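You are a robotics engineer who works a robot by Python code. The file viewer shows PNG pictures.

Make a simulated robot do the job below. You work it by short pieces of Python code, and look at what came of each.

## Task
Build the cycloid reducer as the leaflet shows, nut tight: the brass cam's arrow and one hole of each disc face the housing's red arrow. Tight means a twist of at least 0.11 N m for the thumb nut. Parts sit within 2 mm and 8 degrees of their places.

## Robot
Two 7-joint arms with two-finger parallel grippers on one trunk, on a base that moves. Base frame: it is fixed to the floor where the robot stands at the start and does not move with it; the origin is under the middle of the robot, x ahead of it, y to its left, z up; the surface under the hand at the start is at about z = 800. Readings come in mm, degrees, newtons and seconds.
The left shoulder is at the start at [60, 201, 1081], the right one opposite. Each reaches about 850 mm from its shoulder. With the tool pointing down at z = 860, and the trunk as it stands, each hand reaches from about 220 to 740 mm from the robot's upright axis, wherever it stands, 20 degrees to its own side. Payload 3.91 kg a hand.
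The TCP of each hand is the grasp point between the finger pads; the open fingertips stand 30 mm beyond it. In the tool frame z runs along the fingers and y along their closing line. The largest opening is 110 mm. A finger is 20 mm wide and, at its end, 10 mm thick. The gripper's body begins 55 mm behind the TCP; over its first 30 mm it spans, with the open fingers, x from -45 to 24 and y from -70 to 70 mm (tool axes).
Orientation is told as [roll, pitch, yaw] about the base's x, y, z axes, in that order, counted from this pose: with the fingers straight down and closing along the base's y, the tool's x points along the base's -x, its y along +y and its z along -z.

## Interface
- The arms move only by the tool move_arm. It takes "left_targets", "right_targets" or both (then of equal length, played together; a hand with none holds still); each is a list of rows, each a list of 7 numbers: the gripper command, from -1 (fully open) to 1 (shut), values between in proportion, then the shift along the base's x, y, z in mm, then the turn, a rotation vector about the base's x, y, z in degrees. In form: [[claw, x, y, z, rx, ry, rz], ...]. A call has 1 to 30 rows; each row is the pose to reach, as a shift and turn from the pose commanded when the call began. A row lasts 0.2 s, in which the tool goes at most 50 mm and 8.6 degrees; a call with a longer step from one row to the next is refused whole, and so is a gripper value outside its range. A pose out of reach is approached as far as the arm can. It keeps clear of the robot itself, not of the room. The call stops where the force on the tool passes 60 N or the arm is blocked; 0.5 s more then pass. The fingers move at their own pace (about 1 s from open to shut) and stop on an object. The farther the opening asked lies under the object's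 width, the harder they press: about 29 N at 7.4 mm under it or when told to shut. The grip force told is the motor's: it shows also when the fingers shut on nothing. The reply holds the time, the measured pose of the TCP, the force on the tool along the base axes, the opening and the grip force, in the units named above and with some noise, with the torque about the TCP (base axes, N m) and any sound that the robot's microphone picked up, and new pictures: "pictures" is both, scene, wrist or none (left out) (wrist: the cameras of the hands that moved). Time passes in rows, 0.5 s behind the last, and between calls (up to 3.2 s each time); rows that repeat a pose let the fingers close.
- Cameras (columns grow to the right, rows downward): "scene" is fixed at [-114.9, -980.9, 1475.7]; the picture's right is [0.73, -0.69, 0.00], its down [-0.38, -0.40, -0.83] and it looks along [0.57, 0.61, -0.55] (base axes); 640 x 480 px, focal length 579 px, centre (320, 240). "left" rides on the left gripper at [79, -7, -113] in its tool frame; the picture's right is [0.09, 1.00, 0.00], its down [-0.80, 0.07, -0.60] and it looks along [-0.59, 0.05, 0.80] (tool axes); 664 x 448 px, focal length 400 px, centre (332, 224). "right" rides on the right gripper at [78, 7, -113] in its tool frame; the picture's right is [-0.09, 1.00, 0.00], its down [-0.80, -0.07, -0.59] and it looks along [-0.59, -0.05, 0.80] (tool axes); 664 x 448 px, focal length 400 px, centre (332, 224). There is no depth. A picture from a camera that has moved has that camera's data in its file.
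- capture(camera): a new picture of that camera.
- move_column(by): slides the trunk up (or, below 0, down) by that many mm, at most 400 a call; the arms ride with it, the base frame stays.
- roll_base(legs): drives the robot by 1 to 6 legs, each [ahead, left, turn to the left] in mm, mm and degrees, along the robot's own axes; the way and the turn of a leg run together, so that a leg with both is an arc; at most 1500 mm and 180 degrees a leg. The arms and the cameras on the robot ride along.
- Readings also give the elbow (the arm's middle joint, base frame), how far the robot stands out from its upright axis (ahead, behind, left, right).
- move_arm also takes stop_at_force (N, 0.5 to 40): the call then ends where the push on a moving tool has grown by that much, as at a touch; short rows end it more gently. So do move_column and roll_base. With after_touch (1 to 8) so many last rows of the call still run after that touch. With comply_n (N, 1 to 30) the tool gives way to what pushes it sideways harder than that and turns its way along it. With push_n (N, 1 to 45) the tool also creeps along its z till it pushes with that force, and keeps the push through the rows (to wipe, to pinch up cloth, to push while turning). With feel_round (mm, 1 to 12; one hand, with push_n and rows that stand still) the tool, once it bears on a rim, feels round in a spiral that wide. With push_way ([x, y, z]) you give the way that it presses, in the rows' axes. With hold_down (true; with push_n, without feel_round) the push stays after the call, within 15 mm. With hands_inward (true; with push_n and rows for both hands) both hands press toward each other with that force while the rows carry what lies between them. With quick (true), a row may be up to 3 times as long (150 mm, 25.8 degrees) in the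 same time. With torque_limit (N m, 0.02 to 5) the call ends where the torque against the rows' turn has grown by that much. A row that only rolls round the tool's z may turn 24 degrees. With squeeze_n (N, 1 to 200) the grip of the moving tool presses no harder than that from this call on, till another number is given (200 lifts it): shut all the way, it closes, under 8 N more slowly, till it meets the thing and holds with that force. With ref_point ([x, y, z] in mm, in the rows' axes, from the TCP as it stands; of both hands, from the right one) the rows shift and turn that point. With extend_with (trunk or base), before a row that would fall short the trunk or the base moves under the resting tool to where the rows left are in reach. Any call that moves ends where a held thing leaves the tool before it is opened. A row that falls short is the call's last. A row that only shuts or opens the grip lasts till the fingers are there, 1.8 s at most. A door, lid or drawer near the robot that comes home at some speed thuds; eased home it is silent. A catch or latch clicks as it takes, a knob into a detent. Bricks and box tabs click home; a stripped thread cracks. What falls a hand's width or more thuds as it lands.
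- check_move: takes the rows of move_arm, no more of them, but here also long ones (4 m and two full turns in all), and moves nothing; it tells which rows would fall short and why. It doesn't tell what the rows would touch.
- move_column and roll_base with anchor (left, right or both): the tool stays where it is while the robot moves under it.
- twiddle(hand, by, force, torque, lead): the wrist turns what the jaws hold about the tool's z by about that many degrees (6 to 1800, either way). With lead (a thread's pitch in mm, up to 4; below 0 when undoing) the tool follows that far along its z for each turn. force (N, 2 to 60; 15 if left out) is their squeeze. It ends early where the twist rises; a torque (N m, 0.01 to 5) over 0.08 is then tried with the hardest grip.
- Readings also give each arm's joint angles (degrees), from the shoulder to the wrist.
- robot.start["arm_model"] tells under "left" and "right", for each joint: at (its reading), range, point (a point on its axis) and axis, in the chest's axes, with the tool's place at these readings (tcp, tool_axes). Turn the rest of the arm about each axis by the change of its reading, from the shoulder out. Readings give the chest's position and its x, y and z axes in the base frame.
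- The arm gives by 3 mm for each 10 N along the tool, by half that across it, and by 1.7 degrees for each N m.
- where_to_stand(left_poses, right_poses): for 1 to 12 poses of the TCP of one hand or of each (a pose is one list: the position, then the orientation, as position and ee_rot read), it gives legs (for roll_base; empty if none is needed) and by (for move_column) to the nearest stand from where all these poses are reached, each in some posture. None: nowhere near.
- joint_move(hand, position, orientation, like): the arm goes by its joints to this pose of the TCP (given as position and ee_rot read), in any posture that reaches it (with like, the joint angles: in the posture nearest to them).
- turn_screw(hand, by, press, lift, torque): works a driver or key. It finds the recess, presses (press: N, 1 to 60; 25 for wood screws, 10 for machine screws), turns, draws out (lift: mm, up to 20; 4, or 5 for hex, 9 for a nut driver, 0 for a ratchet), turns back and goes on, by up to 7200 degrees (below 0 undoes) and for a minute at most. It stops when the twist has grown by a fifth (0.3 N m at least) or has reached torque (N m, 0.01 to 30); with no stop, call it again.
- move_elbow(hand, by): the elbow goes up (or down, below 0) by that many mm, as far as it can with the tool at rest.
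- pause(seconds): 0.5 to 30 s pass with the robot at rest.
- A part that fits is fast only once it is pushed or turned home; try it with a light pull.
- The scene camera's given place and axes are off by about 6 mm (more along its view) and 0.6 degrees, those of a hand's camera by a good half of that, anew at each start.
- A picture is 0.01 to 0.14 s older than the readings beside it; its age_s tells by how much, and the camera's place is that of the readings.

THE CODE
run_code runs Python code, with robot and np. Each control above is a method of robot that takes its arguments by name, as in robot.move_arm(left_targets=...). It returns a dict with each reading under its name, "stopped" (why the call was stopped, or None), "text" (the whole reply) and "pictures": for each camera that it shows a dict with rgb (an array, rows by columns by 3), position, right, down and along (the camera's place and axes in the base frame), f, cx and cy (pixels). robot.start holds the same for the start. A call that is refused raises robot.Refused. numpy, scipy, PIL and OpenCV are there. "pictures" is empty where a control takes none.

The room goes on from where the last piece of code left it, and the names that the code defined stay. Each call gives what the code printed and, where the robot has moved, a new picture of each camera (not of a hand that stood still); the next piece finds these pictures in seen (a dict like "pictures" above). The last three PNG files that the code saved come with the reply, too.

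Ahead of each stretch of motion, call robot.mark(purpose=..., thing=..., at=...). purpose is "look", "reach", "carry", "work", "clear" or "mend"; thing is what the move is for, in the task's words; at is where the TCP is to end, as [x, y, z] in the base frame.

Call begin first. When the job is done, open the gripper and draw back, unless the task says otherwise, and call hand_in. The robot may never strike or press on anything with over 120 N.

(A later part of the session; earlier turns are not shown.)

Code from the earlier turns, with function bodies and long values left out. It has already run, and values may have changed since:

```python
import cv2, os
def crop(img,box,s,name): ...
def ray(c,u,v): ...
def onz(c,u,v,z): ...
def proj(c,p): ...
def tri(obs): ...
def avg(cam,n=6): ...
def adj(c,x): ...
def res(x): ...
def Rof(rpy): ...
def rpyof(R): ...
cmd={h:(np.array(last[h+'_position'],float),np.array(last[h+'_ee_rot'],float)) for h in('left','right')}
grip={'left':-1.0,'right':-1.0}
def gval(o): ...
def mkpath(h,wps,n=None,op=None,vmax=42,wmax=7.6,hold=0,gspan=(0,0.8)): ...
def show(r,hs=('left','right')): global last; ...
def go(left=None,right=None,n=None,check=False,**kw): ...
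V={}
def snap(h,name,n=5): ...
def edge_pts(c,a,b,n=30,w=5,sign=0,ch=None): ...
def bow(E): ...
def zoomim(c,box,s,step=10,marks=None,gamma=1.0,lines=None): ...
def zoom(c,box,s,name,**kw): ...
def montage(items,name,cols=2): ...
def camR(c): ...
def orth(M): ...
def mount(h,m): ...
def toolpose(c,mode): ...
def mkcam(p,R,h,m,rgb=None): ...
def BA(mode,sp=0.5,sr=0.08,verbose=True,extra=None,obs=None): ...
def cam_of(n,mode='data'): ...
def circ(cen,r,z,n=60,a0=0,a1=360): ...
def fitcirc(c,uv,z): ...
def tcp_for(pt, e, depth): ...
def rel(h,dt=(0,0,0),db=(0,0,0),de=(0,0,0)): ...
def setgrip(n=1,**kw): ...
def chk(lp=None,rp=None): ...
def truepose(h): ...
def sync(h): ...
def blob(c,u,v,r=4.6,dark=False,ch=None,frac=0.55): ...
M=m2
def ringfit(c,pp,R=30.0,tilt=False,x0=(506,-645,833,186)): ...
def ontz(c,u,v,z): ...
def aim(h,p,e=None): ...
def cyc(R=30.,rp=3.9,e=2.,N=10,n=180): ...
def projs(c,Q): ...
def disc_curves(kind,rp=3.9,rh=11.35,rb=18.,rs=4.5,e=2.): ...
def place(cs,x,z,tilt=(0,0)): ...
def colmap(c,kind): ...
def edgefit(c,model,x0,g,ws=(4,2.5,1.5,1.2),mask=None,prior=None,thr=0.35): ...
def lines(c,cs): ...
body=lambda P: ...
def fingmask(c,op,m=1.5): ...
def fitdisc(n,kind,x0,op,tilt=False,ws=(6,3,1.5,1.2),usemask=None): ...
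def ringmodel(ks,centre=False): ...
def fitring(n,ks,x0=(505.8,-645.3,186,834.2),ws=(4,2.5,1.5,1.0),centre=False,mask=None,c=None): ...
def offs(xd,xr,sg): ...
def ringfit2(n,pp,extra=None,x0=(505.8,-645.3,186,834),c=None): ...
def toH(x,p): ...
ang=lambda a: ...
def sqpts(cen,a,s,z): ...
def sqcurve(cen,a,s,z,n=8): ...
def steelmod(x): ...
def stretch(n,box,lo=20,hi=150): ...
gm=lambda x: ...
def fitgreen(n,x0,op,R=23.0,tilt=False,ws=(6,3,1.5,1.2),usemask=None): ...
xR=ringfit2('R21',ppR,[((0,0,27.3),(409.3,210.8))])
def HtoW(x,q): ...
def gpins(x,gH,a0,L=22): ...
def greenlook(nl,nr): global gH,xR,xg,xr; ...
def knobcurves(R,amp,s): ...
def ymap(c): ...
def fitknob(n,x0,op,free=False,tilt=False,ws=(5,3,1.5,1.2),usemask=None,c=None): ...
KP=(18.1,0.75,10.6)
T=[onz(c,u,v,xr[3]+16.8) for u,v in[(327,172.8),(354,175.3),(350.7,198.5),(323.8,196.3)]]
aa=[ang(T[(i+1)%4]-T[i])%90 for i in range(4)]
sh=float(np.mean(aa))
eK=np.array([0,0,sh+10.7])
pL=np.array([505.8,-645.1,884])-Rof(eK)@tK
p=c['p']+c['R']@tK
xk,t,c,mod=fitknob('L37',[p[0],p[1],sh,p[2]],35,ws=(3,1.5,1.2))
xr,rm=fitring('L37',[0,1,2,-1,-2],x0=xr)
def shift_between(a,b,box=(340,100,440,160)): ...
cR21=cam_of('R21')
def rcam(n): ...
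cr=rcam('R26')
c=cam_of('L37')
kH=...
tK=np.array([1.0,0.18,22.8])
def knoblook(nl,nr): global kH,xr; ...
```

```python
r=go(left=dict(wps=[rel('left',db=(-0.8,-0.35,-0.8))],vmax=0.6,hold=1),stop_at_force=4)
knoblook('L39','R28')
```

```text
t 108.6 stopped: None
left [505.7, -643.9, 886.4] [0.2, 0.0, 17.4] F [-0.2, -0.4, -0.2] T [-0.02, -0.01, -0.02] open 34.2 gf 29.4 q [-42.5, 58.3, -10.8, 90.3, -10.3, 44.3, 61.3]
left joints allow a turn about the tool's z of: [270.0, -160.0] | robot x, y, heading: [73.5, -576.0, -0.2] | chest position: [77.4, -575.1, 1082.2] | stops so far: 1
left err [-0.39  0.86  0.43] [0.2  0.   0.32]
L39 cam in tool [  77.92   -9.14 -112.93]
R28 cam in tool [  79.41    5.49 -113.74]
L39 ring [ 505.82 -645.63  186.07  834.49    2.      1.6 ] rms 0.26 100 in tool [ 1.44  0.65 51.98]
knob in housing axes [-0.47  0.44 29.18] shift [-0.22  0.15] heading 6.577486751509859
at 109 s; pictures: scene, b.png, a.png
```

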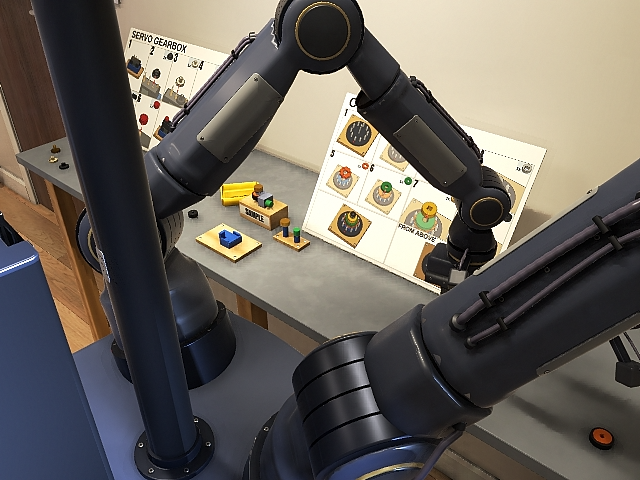

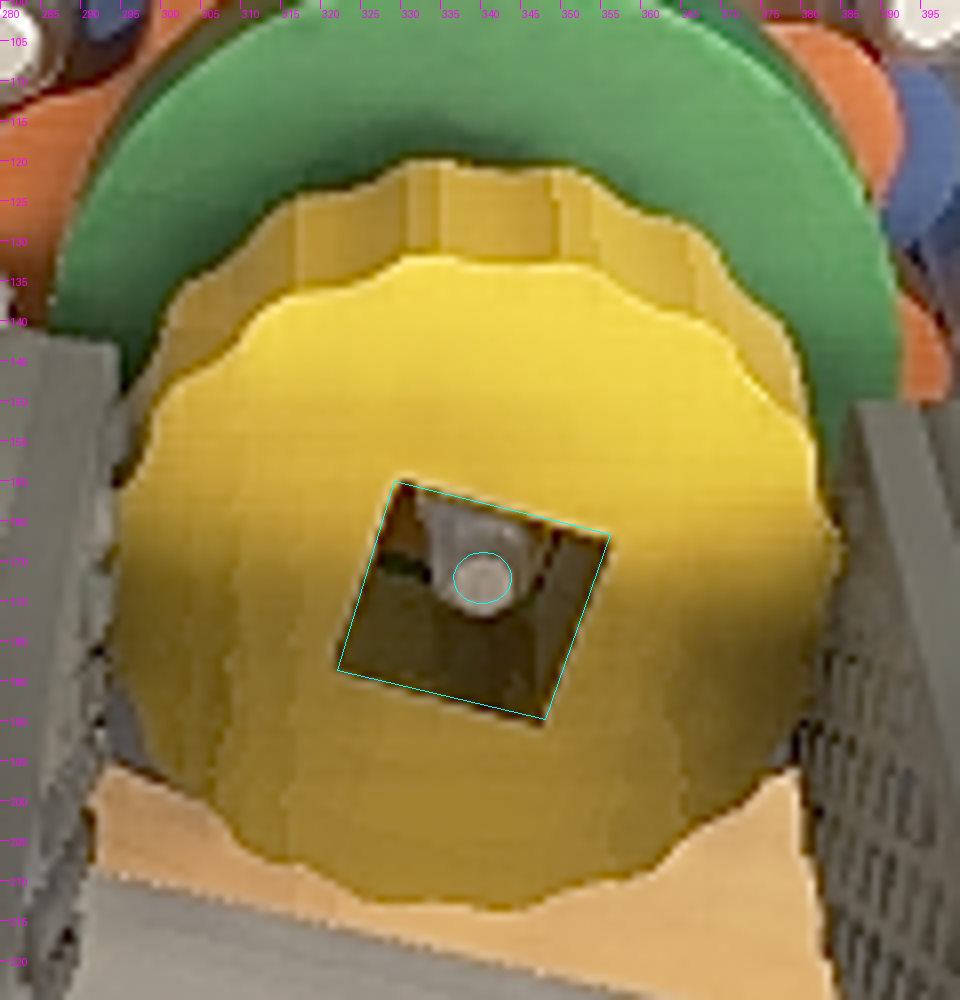

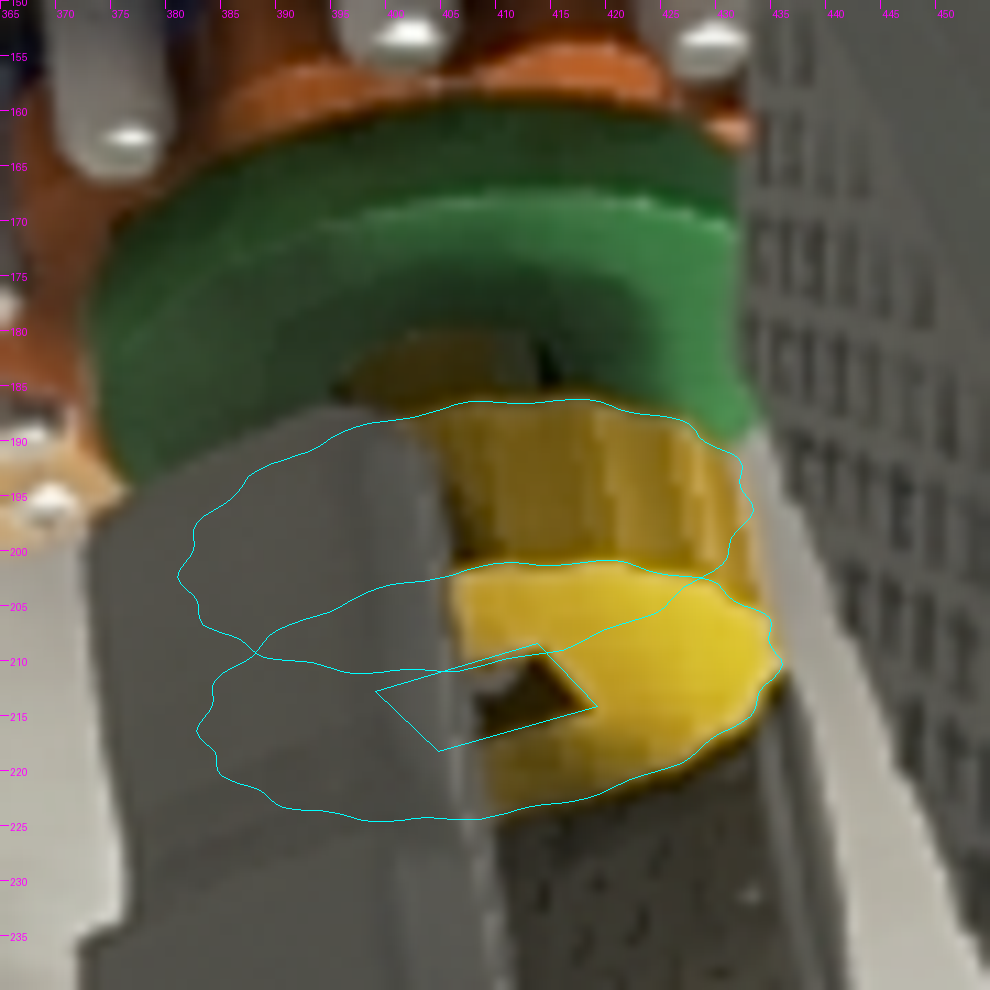

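```python
r=go(left=dict(wps=[rel('left',db=(-0.15,0,-2)),rel('left',db=(-0.15,0,-14.5))],vmax=1.5),stop_at_force=6)
knoblook('L40','R29')
```

```text
t 110.2 stopped: stopped in row 5 (left hand): the force on the tool changed by as much as was asked; the commanded pose now lies on the row's line, as far along as the tool got
left [505.5, -643.9, 885.2] [0.2, 0.0, 17.3] F [-1.1, 0.5, -0.1] T [-0.01, 0.0, -0.03] open 34.2 gf 29.0 q [-42.5, 58.3, -10.8, 90.4, -10.3, 44.2, 61.3]
left joints allow a turn about the tool's z of: [270.0, -160.0] | robot x, y, heading: [73.5, -576.0, -0.2] | chest position: [77.3, -575.1, 1082.1] | stops so far: 1 | stopped in row 5 (left hand): the force on the tool changed by as much as was asked; the commanded pose now lies on the row's line, as far along as the tool got
left err [0. 0. 0.] [0. 0. 0.]
L40 cam in tool [  78.73   -8.92 -112.63]
R29 cam in tool [  79.49    5.59 -113.66]
L40 ring [ 505.16 -645.84  185.92  833.7     2.01    1.6 ] rms 0.25 97 in tool [ 1.1   0.29 51.27]
knob in housing axes [-0.08  0.18 28.47] shift [ 0.2  -0.07] heading 6.417652954330759
at 110 s; pictures: scene, b.png, a.png
```

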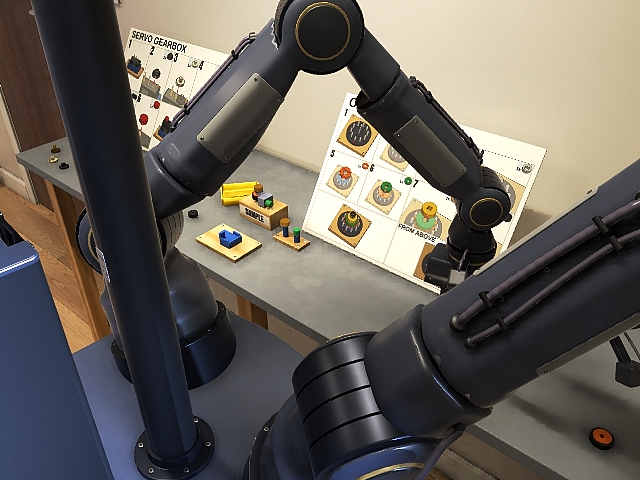

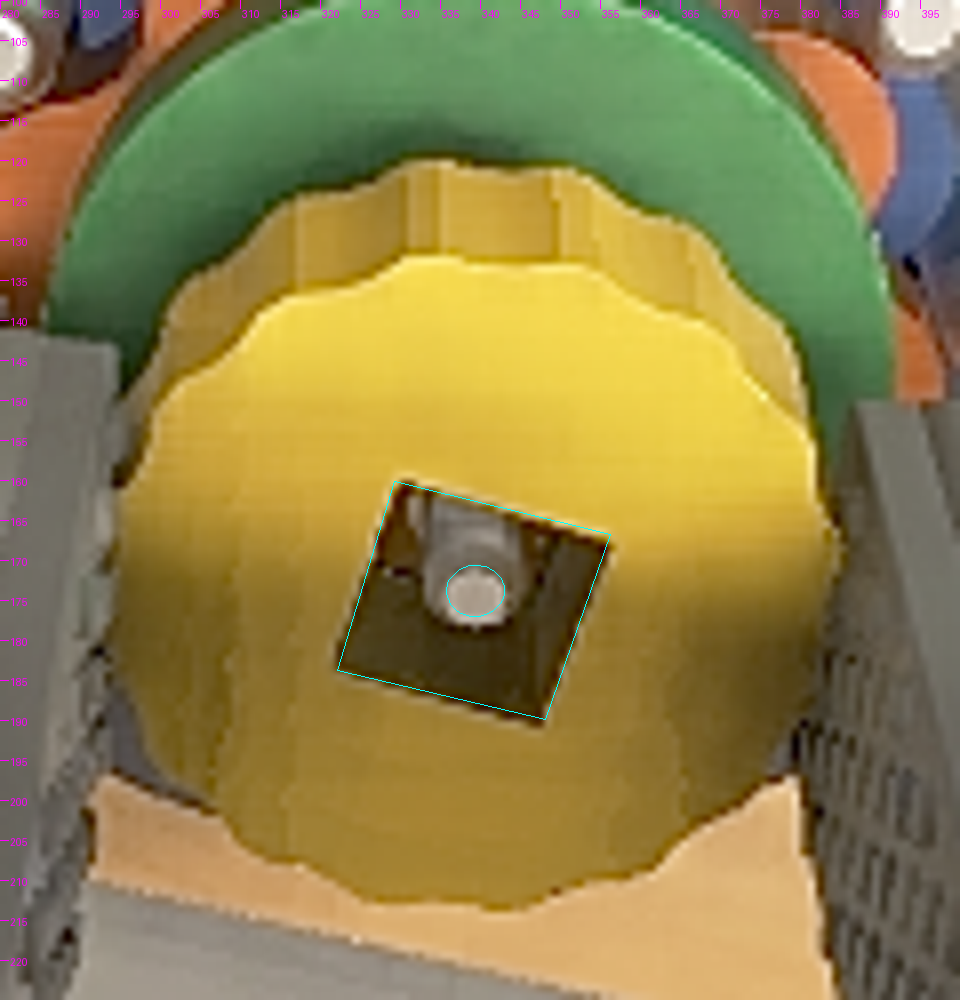

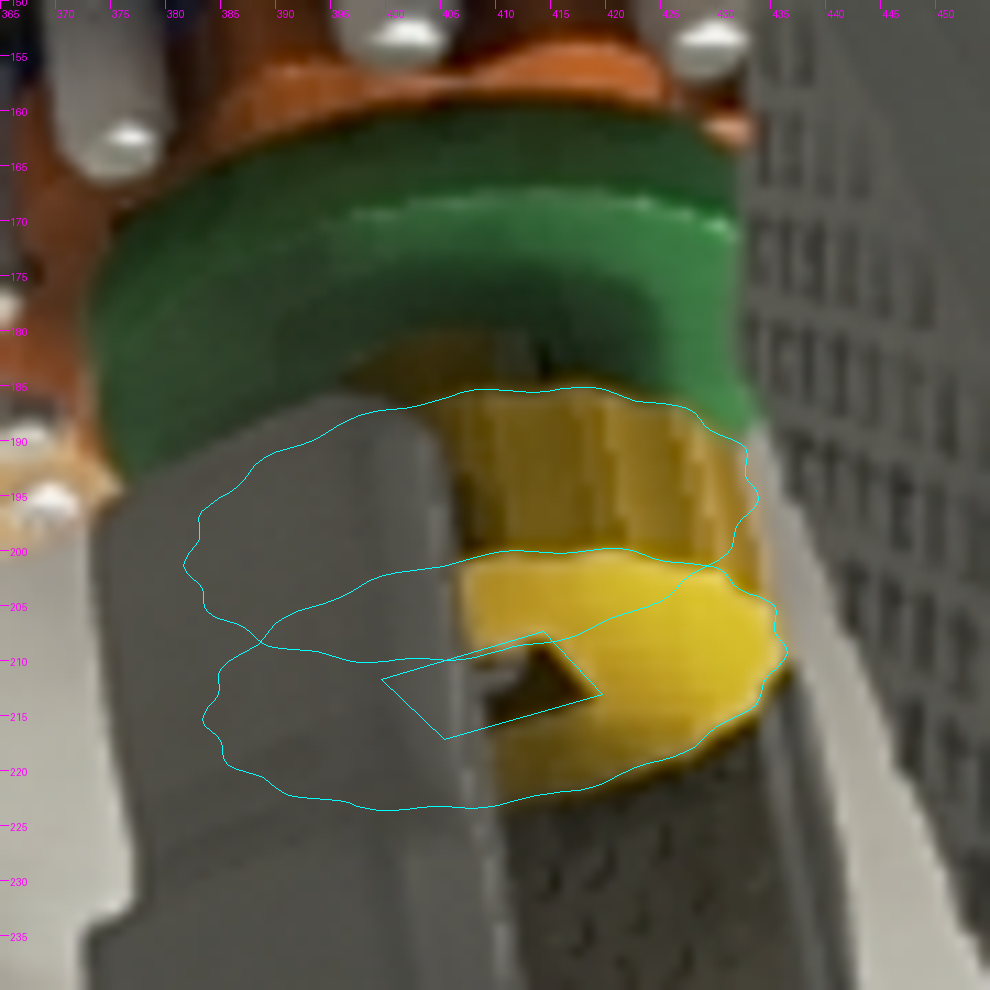

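```python
r=go(left=dict(wps=[rel('left',db=(0.3,-0.08,0)),rel('left',db=(0.3,-0.08,-2.5)),rel('left',db=(0.3,-0.08,-14))],vmax=1.2),stop_at_force=6)
knoblook('L41','R30')
```

```text
t 113.7 stopped: stopped in row 15 (left hand): the force on the tool changed by as much as was asked; the commanded pose now lies on the row's line, as far along as the tool got
left [506.8, -643.0, 874.0] [0.2, 0.0, 17.3] F [0.5, 1.0, 0.2] T [0.0, 0.01, -0.01] open 34.2 gf 29.0 q [-42.2, 59.6, -10.9, 90.3, -10.3, 42.9, 61.3]
left joints allow a turn about the tool's z of: [270.0, -160.0] | robot x, y, heading: [73.5, -576.0, -0.2] | chest position: [77.3, -575.1, 1082.1] | stops so far: 1 | stopped in row 15 (left hand): the force on the tool changed by as much as was asked; the commanded pose now lies on the row's line, as far along as the tool got
left err [0. 0. 0.] [0. 0. 0.]
L41 cam in tool [  79.54   -9.5  -113.53]
R30 cam in tool [  79.38    5.53 -113.6 ]
L41 ring [ 505.38 -645.48  186.11  834.06    1.98    1.6 ] rms 0.27 94 in tool [ 1.53  0.68 40.64]
knob in housing axes [-0.58  0.43 17.84] shift [-0.33  0.13] heading 6.5188734307169405
at 114 s; pictures: scene, left, b.png, a.png
```

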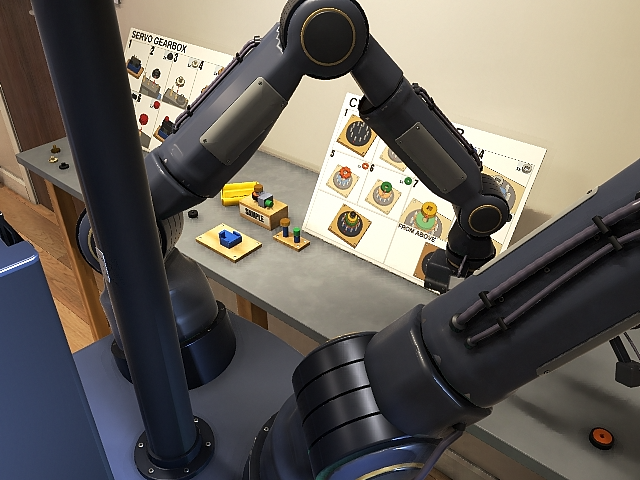

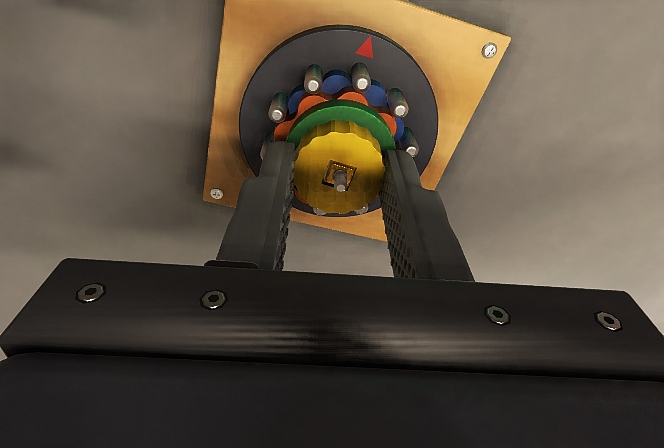

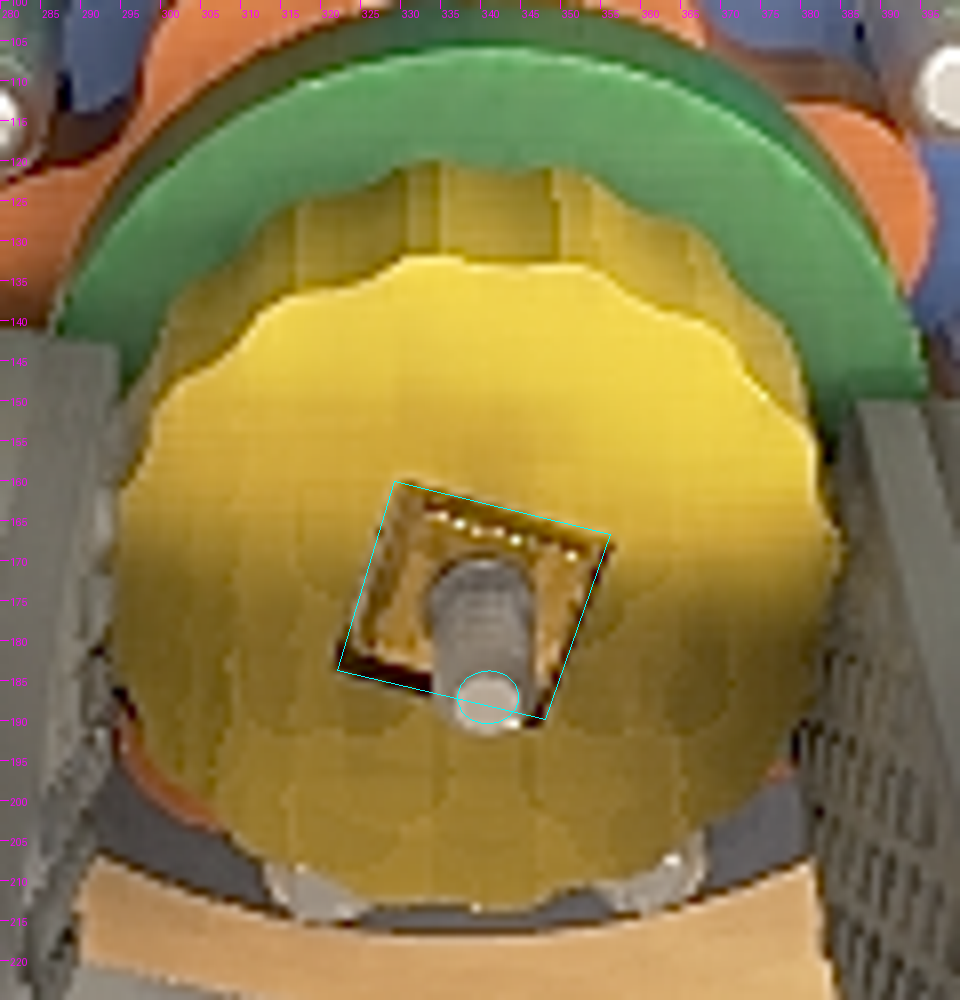

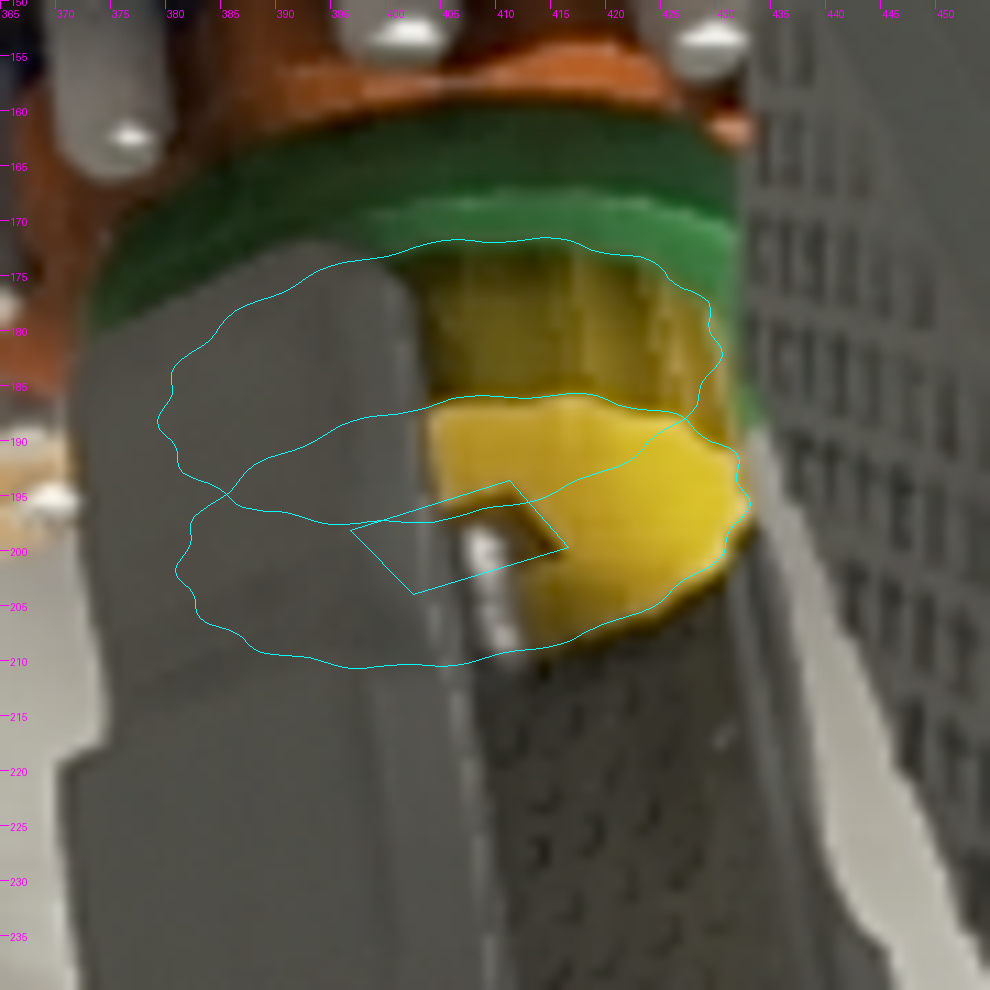

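```python
robot.mark(purpose='clear',thing='yellow knob',at=[506,-645,905])
r=setgrip(left=44)
snap('right','R31')
cmd['left']=(np.array([506.8,-645.0,874.6]),np.array([0.1,0.0,17.2]))
p0=cmd['left'][0]
Lw=dict(wps=[(p0+[0,0,28],(0,0,17.2)),((480,-500,930),(0,0,16)),((440,-120,925),(0,0,12)),((434.8,3,862),(0,0,10))],op=34,vmax=44,gspan=(0.3,0.9))
rr=mkpath('left',**Lw); print(np.array(rr[:4]))
robot.mark(purpose='reach',thing='thumb nut',at=[434.6,3,832])
r=go(left=Lw)
snap('left','L42');snap('right','R32')
zoom(V['L42'],(300,95,380,175),12,'b.png',gamma=.5,step=5)
zoom(V['R32'],(345,125,455,235),10,'a.png',gamma=.7,step=5)
```

```text
t 114.5 stopped: None
left [506.5, -642.9, 874.0] [0.3, 0.1, 17.3] F [0.3, 0.2, 0.6] T [0.02, 0.01, 0.04] open 44.0 gf 0.1 q [-42.2, 59.6, -10.9, 90.3, -10.3, 43.0, 61.3]
left joints allow a turn about the tool's z of: [270.0, -160.0] | robot x, y, heading: [73.5, -576.0, -0.2] | chest position: [77.3, -575.1, 1082.1] | stops so far: 1
R31 cam in tool [  79.49    5.59 -113.66]
[[ 0.2   0.    0.    8.54 -0.03 -0.01  0.  ]
 [ 0.2  -0.    0.01 28.24 -0.1  -0.03 -0.  ]
 [ 0.2  -2.79 13.64 39.24 -0.1  -0.03 -0.11]
 [ 0.2  -9.79 48.81 47.73 -0.1  -0.03 -0.39]]
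t 120.1 stopped: None
left [434.0, 3.8, 861.7] [-0.1, -0.2, 10.0] F [0.2, 0.1, 0.3] T [0.04, 0.01, -0.01] open 34.0 gf 0.0 q [39.7, 36.4, -15.9, 85.2, -4.0, 43.7, -38.9]
left joints allow a turn about the tool's z of: [160.0, -250.0] | robot x, y, heading: [73.4, -576.0, -0.2] | chest position: [76.7, -573.7, 1080.8] | stops so far: 1
left err [-0.8  0.8 -0.3] [-0.1 -0.2  0. ]
L42 cam in tool [  76.98   -7.68 -113.76]
R32 cam in tool [  80.61    6.91 -111.51]
at 120 s; pictures: scene, left, b.png, a.png
```

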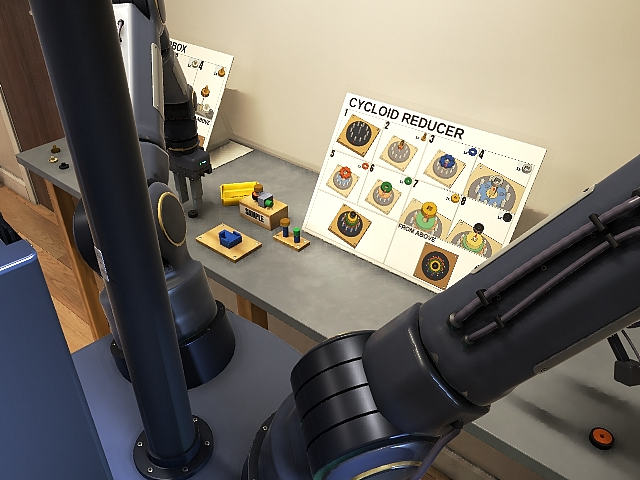

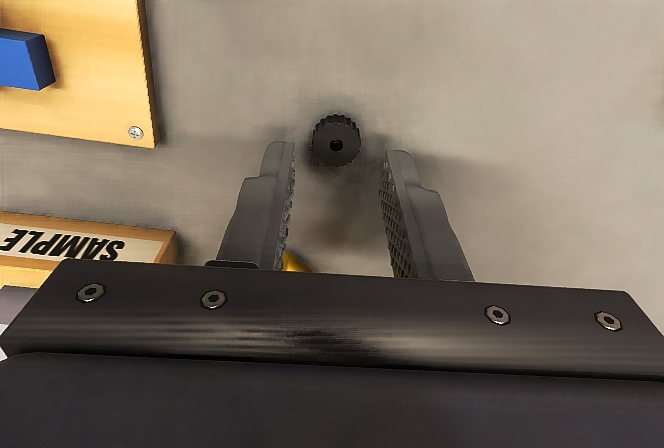

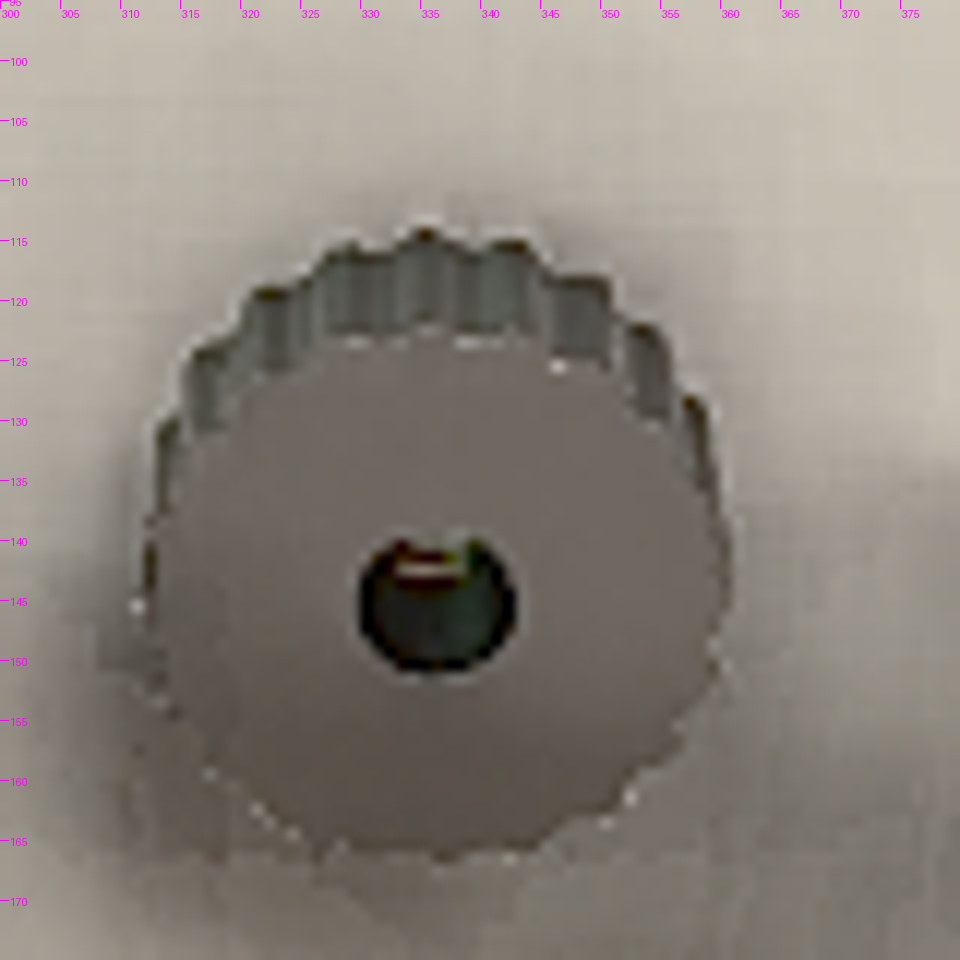

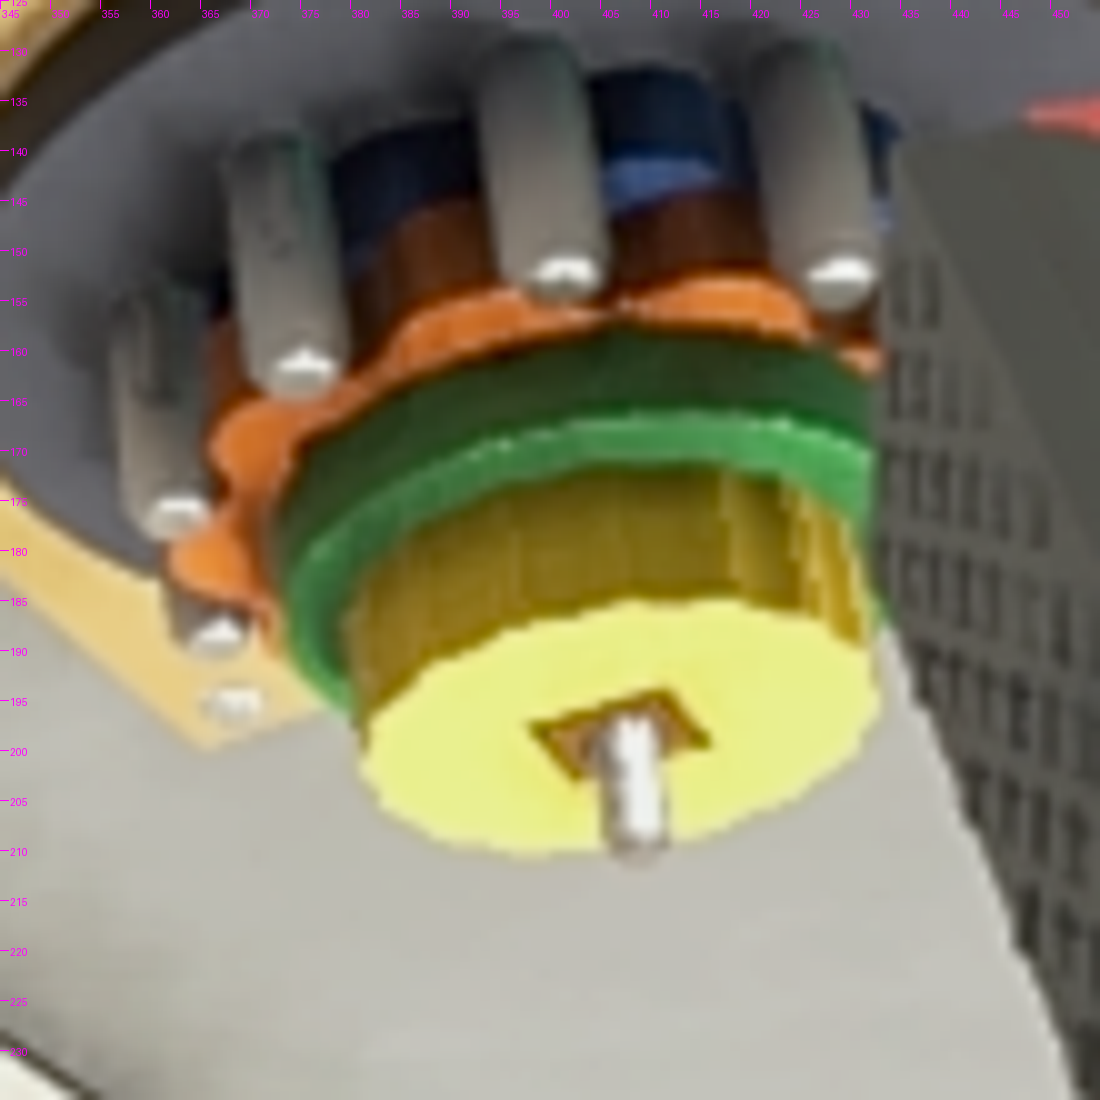

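```python
c=cam_of('L42')
for z in(807,808,809,810):
    p=onz(c,336.5,145.2,z); R_=np.linalg.norm(onz(c,312,145,z)-onz(c,360.8,145,z))/2
    e1=onz(c,335.6,122.4,z); th=[h for h in np.arange(5,13,.1) if proj(c,e1-[0,0,h])[1]<114.2][0]
    print(z,p,'R',round(R_,2),'front',round(np.linalg.norm(e1-p),2),'thick',round(th,1),'hole d',round(np.linalg.norm(onz(c,330,145.3,z)-onz(c,343,145.3,z)),2),'in tool',c['R'].T@(p-c['p']))
print(c['p'],tri([(c,336.5,145.2),(cam_of('L5'),337.8,53.7),(cam_of('R0'),564.5,64.7)]))
```

```text
807 [437.73   2.97 807.  ] R 11.08 front 10.85 thick 9.7 hole d 5.91 in tool [-1.69 -0.2  55.46]
808 [437.28   2.84 808.  ] R 11.02 front 10.78 thick 9.7 hole d 5.87 in tool [-1.23 -0.25 54.46]
809 [436.83   2.71 809.  ] R 10.95 front 10.72 thick 9.6 hole d 5.84 in tool [-0.77 -0.3  53.46]
810 [436.38   2.59 810.  ] R 10.89 front 10.65 thick 9.6 hole d 5.8 in tool [-0.3  -0.35 52.46]
[435.8    3.05 862.46] (array([434.53,   2.3 , 810.29]), [array([ 0.5, -3.6]), array([-0.8,  1.1]), array([0.6, 0.6])])
at 120 s; pictures: none, as the robot has not moved
```

```python
r=go(left=dict(wps=[rel('left',dt=(-0.5,-0.3,30.0))],op=31,vmax=8))
snap('left','L43')
zoom(V['L43'],(295,120,385,215),11,'b.png',gamma=.5,step=5)
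ct=mkcam(np.zeros(3),np.eye(3),'left',M['left'])
print(proj(ct,(0,0,23.2)),proj(ct,(0,0,24)),proj(ct,(1,0,23.2)),truepose('left'))
```

```text
t 121.4 stopped: None
left [434.5, 4.1, 831.7] [-0.2, 0.0, 10.1] F [0.4, -1.0, 0.1] T [-0.01, -0.01, 0.0] open 31.2 gf 0.0 q [40.9, 40.1, -15.4, 84.5, -3.5, 40.6, -39.2]
left joints allow a turn about the tool's z of: [160.0, -250.0] | robot x, y, heading: [73.5, -576.0, -0.2] | chest position: [76.7, -573.7, 1080.8] | stops so far: 1
left err [-0.84  1.31 -0.3 ] [-0.2  0.   0.1]
L43 cam in tool [  78.28   -9.31 -113.77]
[338.27 177.15] [338.24 176.13] [338.51 174.89] (array([435.47,   1.48, 832.57]), array([-0.26, -0.07,  9.86]))
at 121 s; pictures: scene, left, b.png
```

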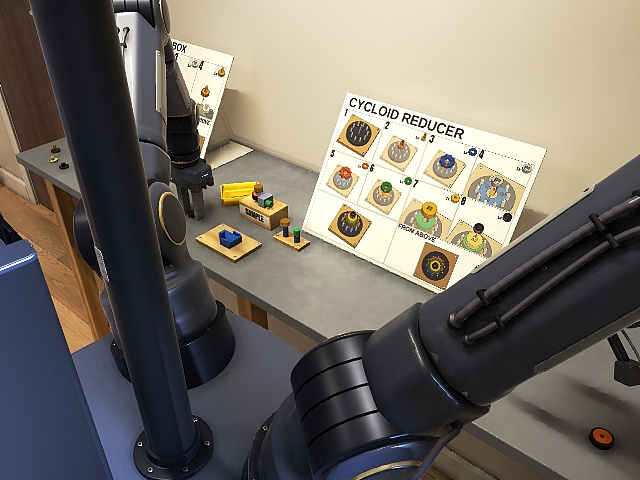

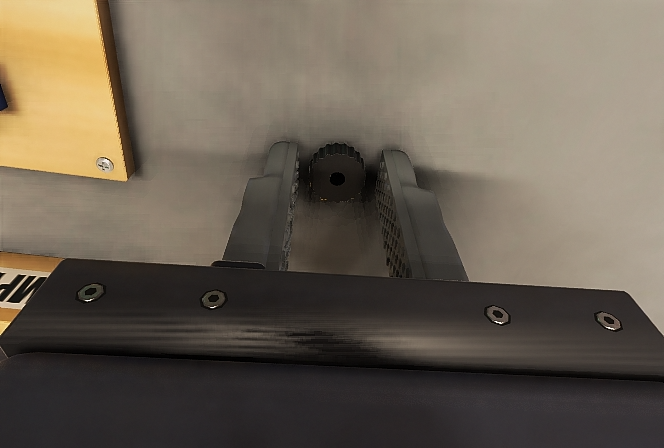

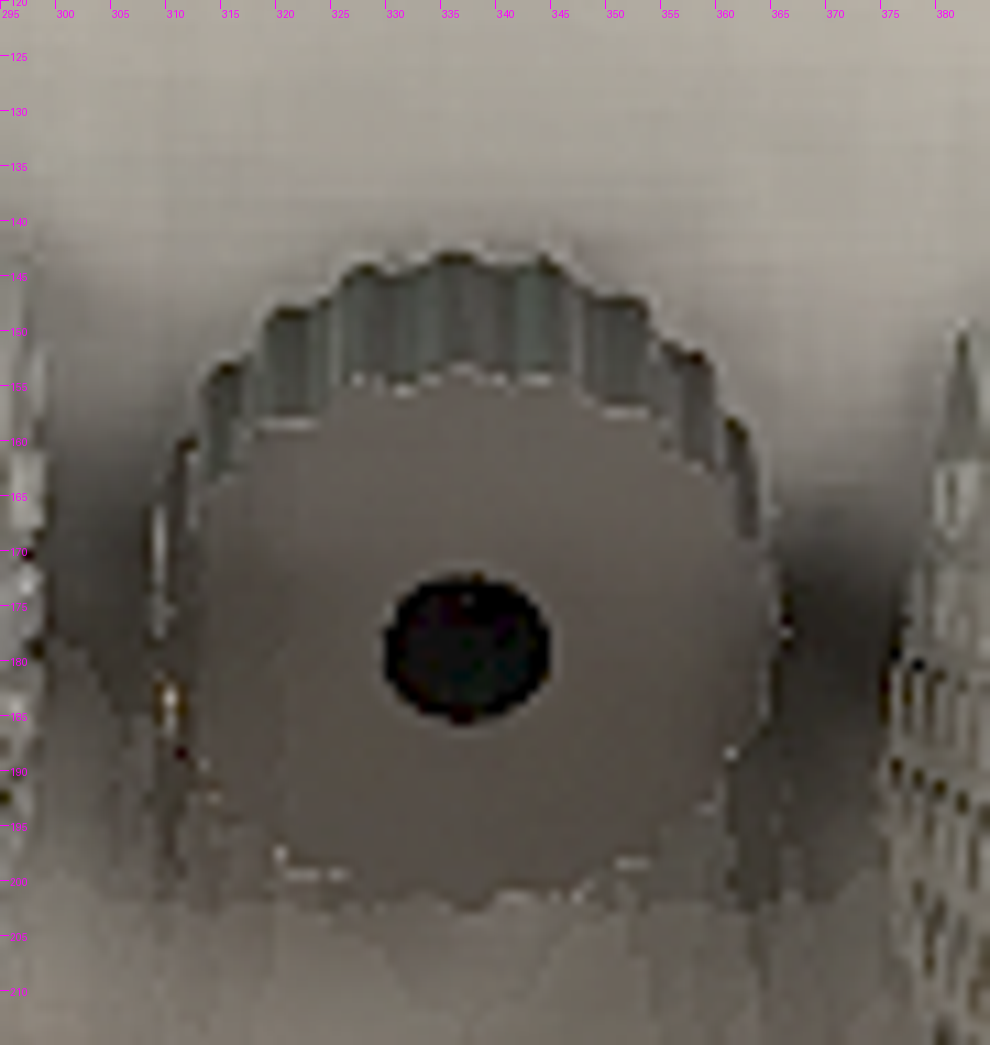

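```python
print(tri([(cam_of('L42'),336.5,145.2),(cam_of('L43'),337.4,179.0)]))
d=Rof(cmd['left'][1])@np.array([-0.35,0,0])
r=robot.move_arm(left_targets=[[grip['left'],*d,0,0,0],[1,*d,0,0,0]]); grip['left']=1.0
cmd['left']=(cmd['left'][0]+d,cmd['left'][1]); show(r,('left',))
snap('left','L44')
u,v=blob(V['L44'],338,178,10,dark=True); print(u,v,[onz(ct,u,v,z) for z in(22.2,23.2,24.2)])
zoom(V['L44'],(295,120,385,215),11,'b.png',gamma=.5,step=5,marks=[(u,v)])
assert 19<r['left_opening']<23
robot.mark(purpose='carry',thing='thumb nut onto the threaded pin',at=[505.8,-645.2,893])
r=go(left=dict(wps=[((436,-6,875),(0,0,9)),((445,-150,930),(0,0,-3)),((492,-560,935),(0,0,-33)),((505.8,-645.2,902),(0,0,-40))],vmax=42))
snap('left','L45');snap('right','R33')
zoom(V['L45'],(220,0,460,230),5,'c.png',gamma=.6)
zoom(V['R33'],(355,150,455,255),10,'a.png',gamma=.6,step=5)
```

```text
(array([439.72,   2.87, 803.  ]), [array([-1.4,  0. ]), array([ 1.6, -0. ])])
t 122.3 stopped: None
left [434.6, 3.8, 831.8] [-0.2, 0.1, 10.1] F [0.0, -0.2, -0.2] T [0.01, -0.01, 0.01] open 20.4 gf 28.7 q [40.8, 40.2, -15.5, 84.5, -3.5, 40.7, -39.1]
left joints allow a turn about the tool's z of: [160.0, -250.0] | robot x, y, heading: [73.4, -576.0, -0.2] | chest position: [76.7, -573.7, 1080.8] | stops so far: 1
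L44 cam in tool [  78.38   -9.33 -113.63]
338.97 179.05 [array([-0.25,  0.28, 22.2 ]), array([-0.81,  0.35, 23.2 ]), array([-1.38,  0.42, 24.2 ])]
t 127.6 stopped: None
left [505.4, -643.0, 902.0] [-0.1, -0.2, -39.5] F [-0.6, -0.3, 0.1] T [0.01, 0.03, 0.04] open 20.4 gf 29.2 q [-34.6, 55.6, 1.3, 90.7, -23.5, 47.9, 13.8]
left joints allow a turn about the tool's z of: [210.0, -220.0] | robot x, y, heading: [73.4, -576.0, -0.2] | chest position: [76.9, -574.2, 1081.6] | stops so far: 1
left err [-0.4  2.2  0. ] [-0.1 -0.2  0.5]
L45 cam in tool [  77.03   -6.74 -112.66]
R33 cam in tool [  78.07    6.12 -112.67]
at 128 s; pictures: scene, left, b.png, c.png, a.png
```

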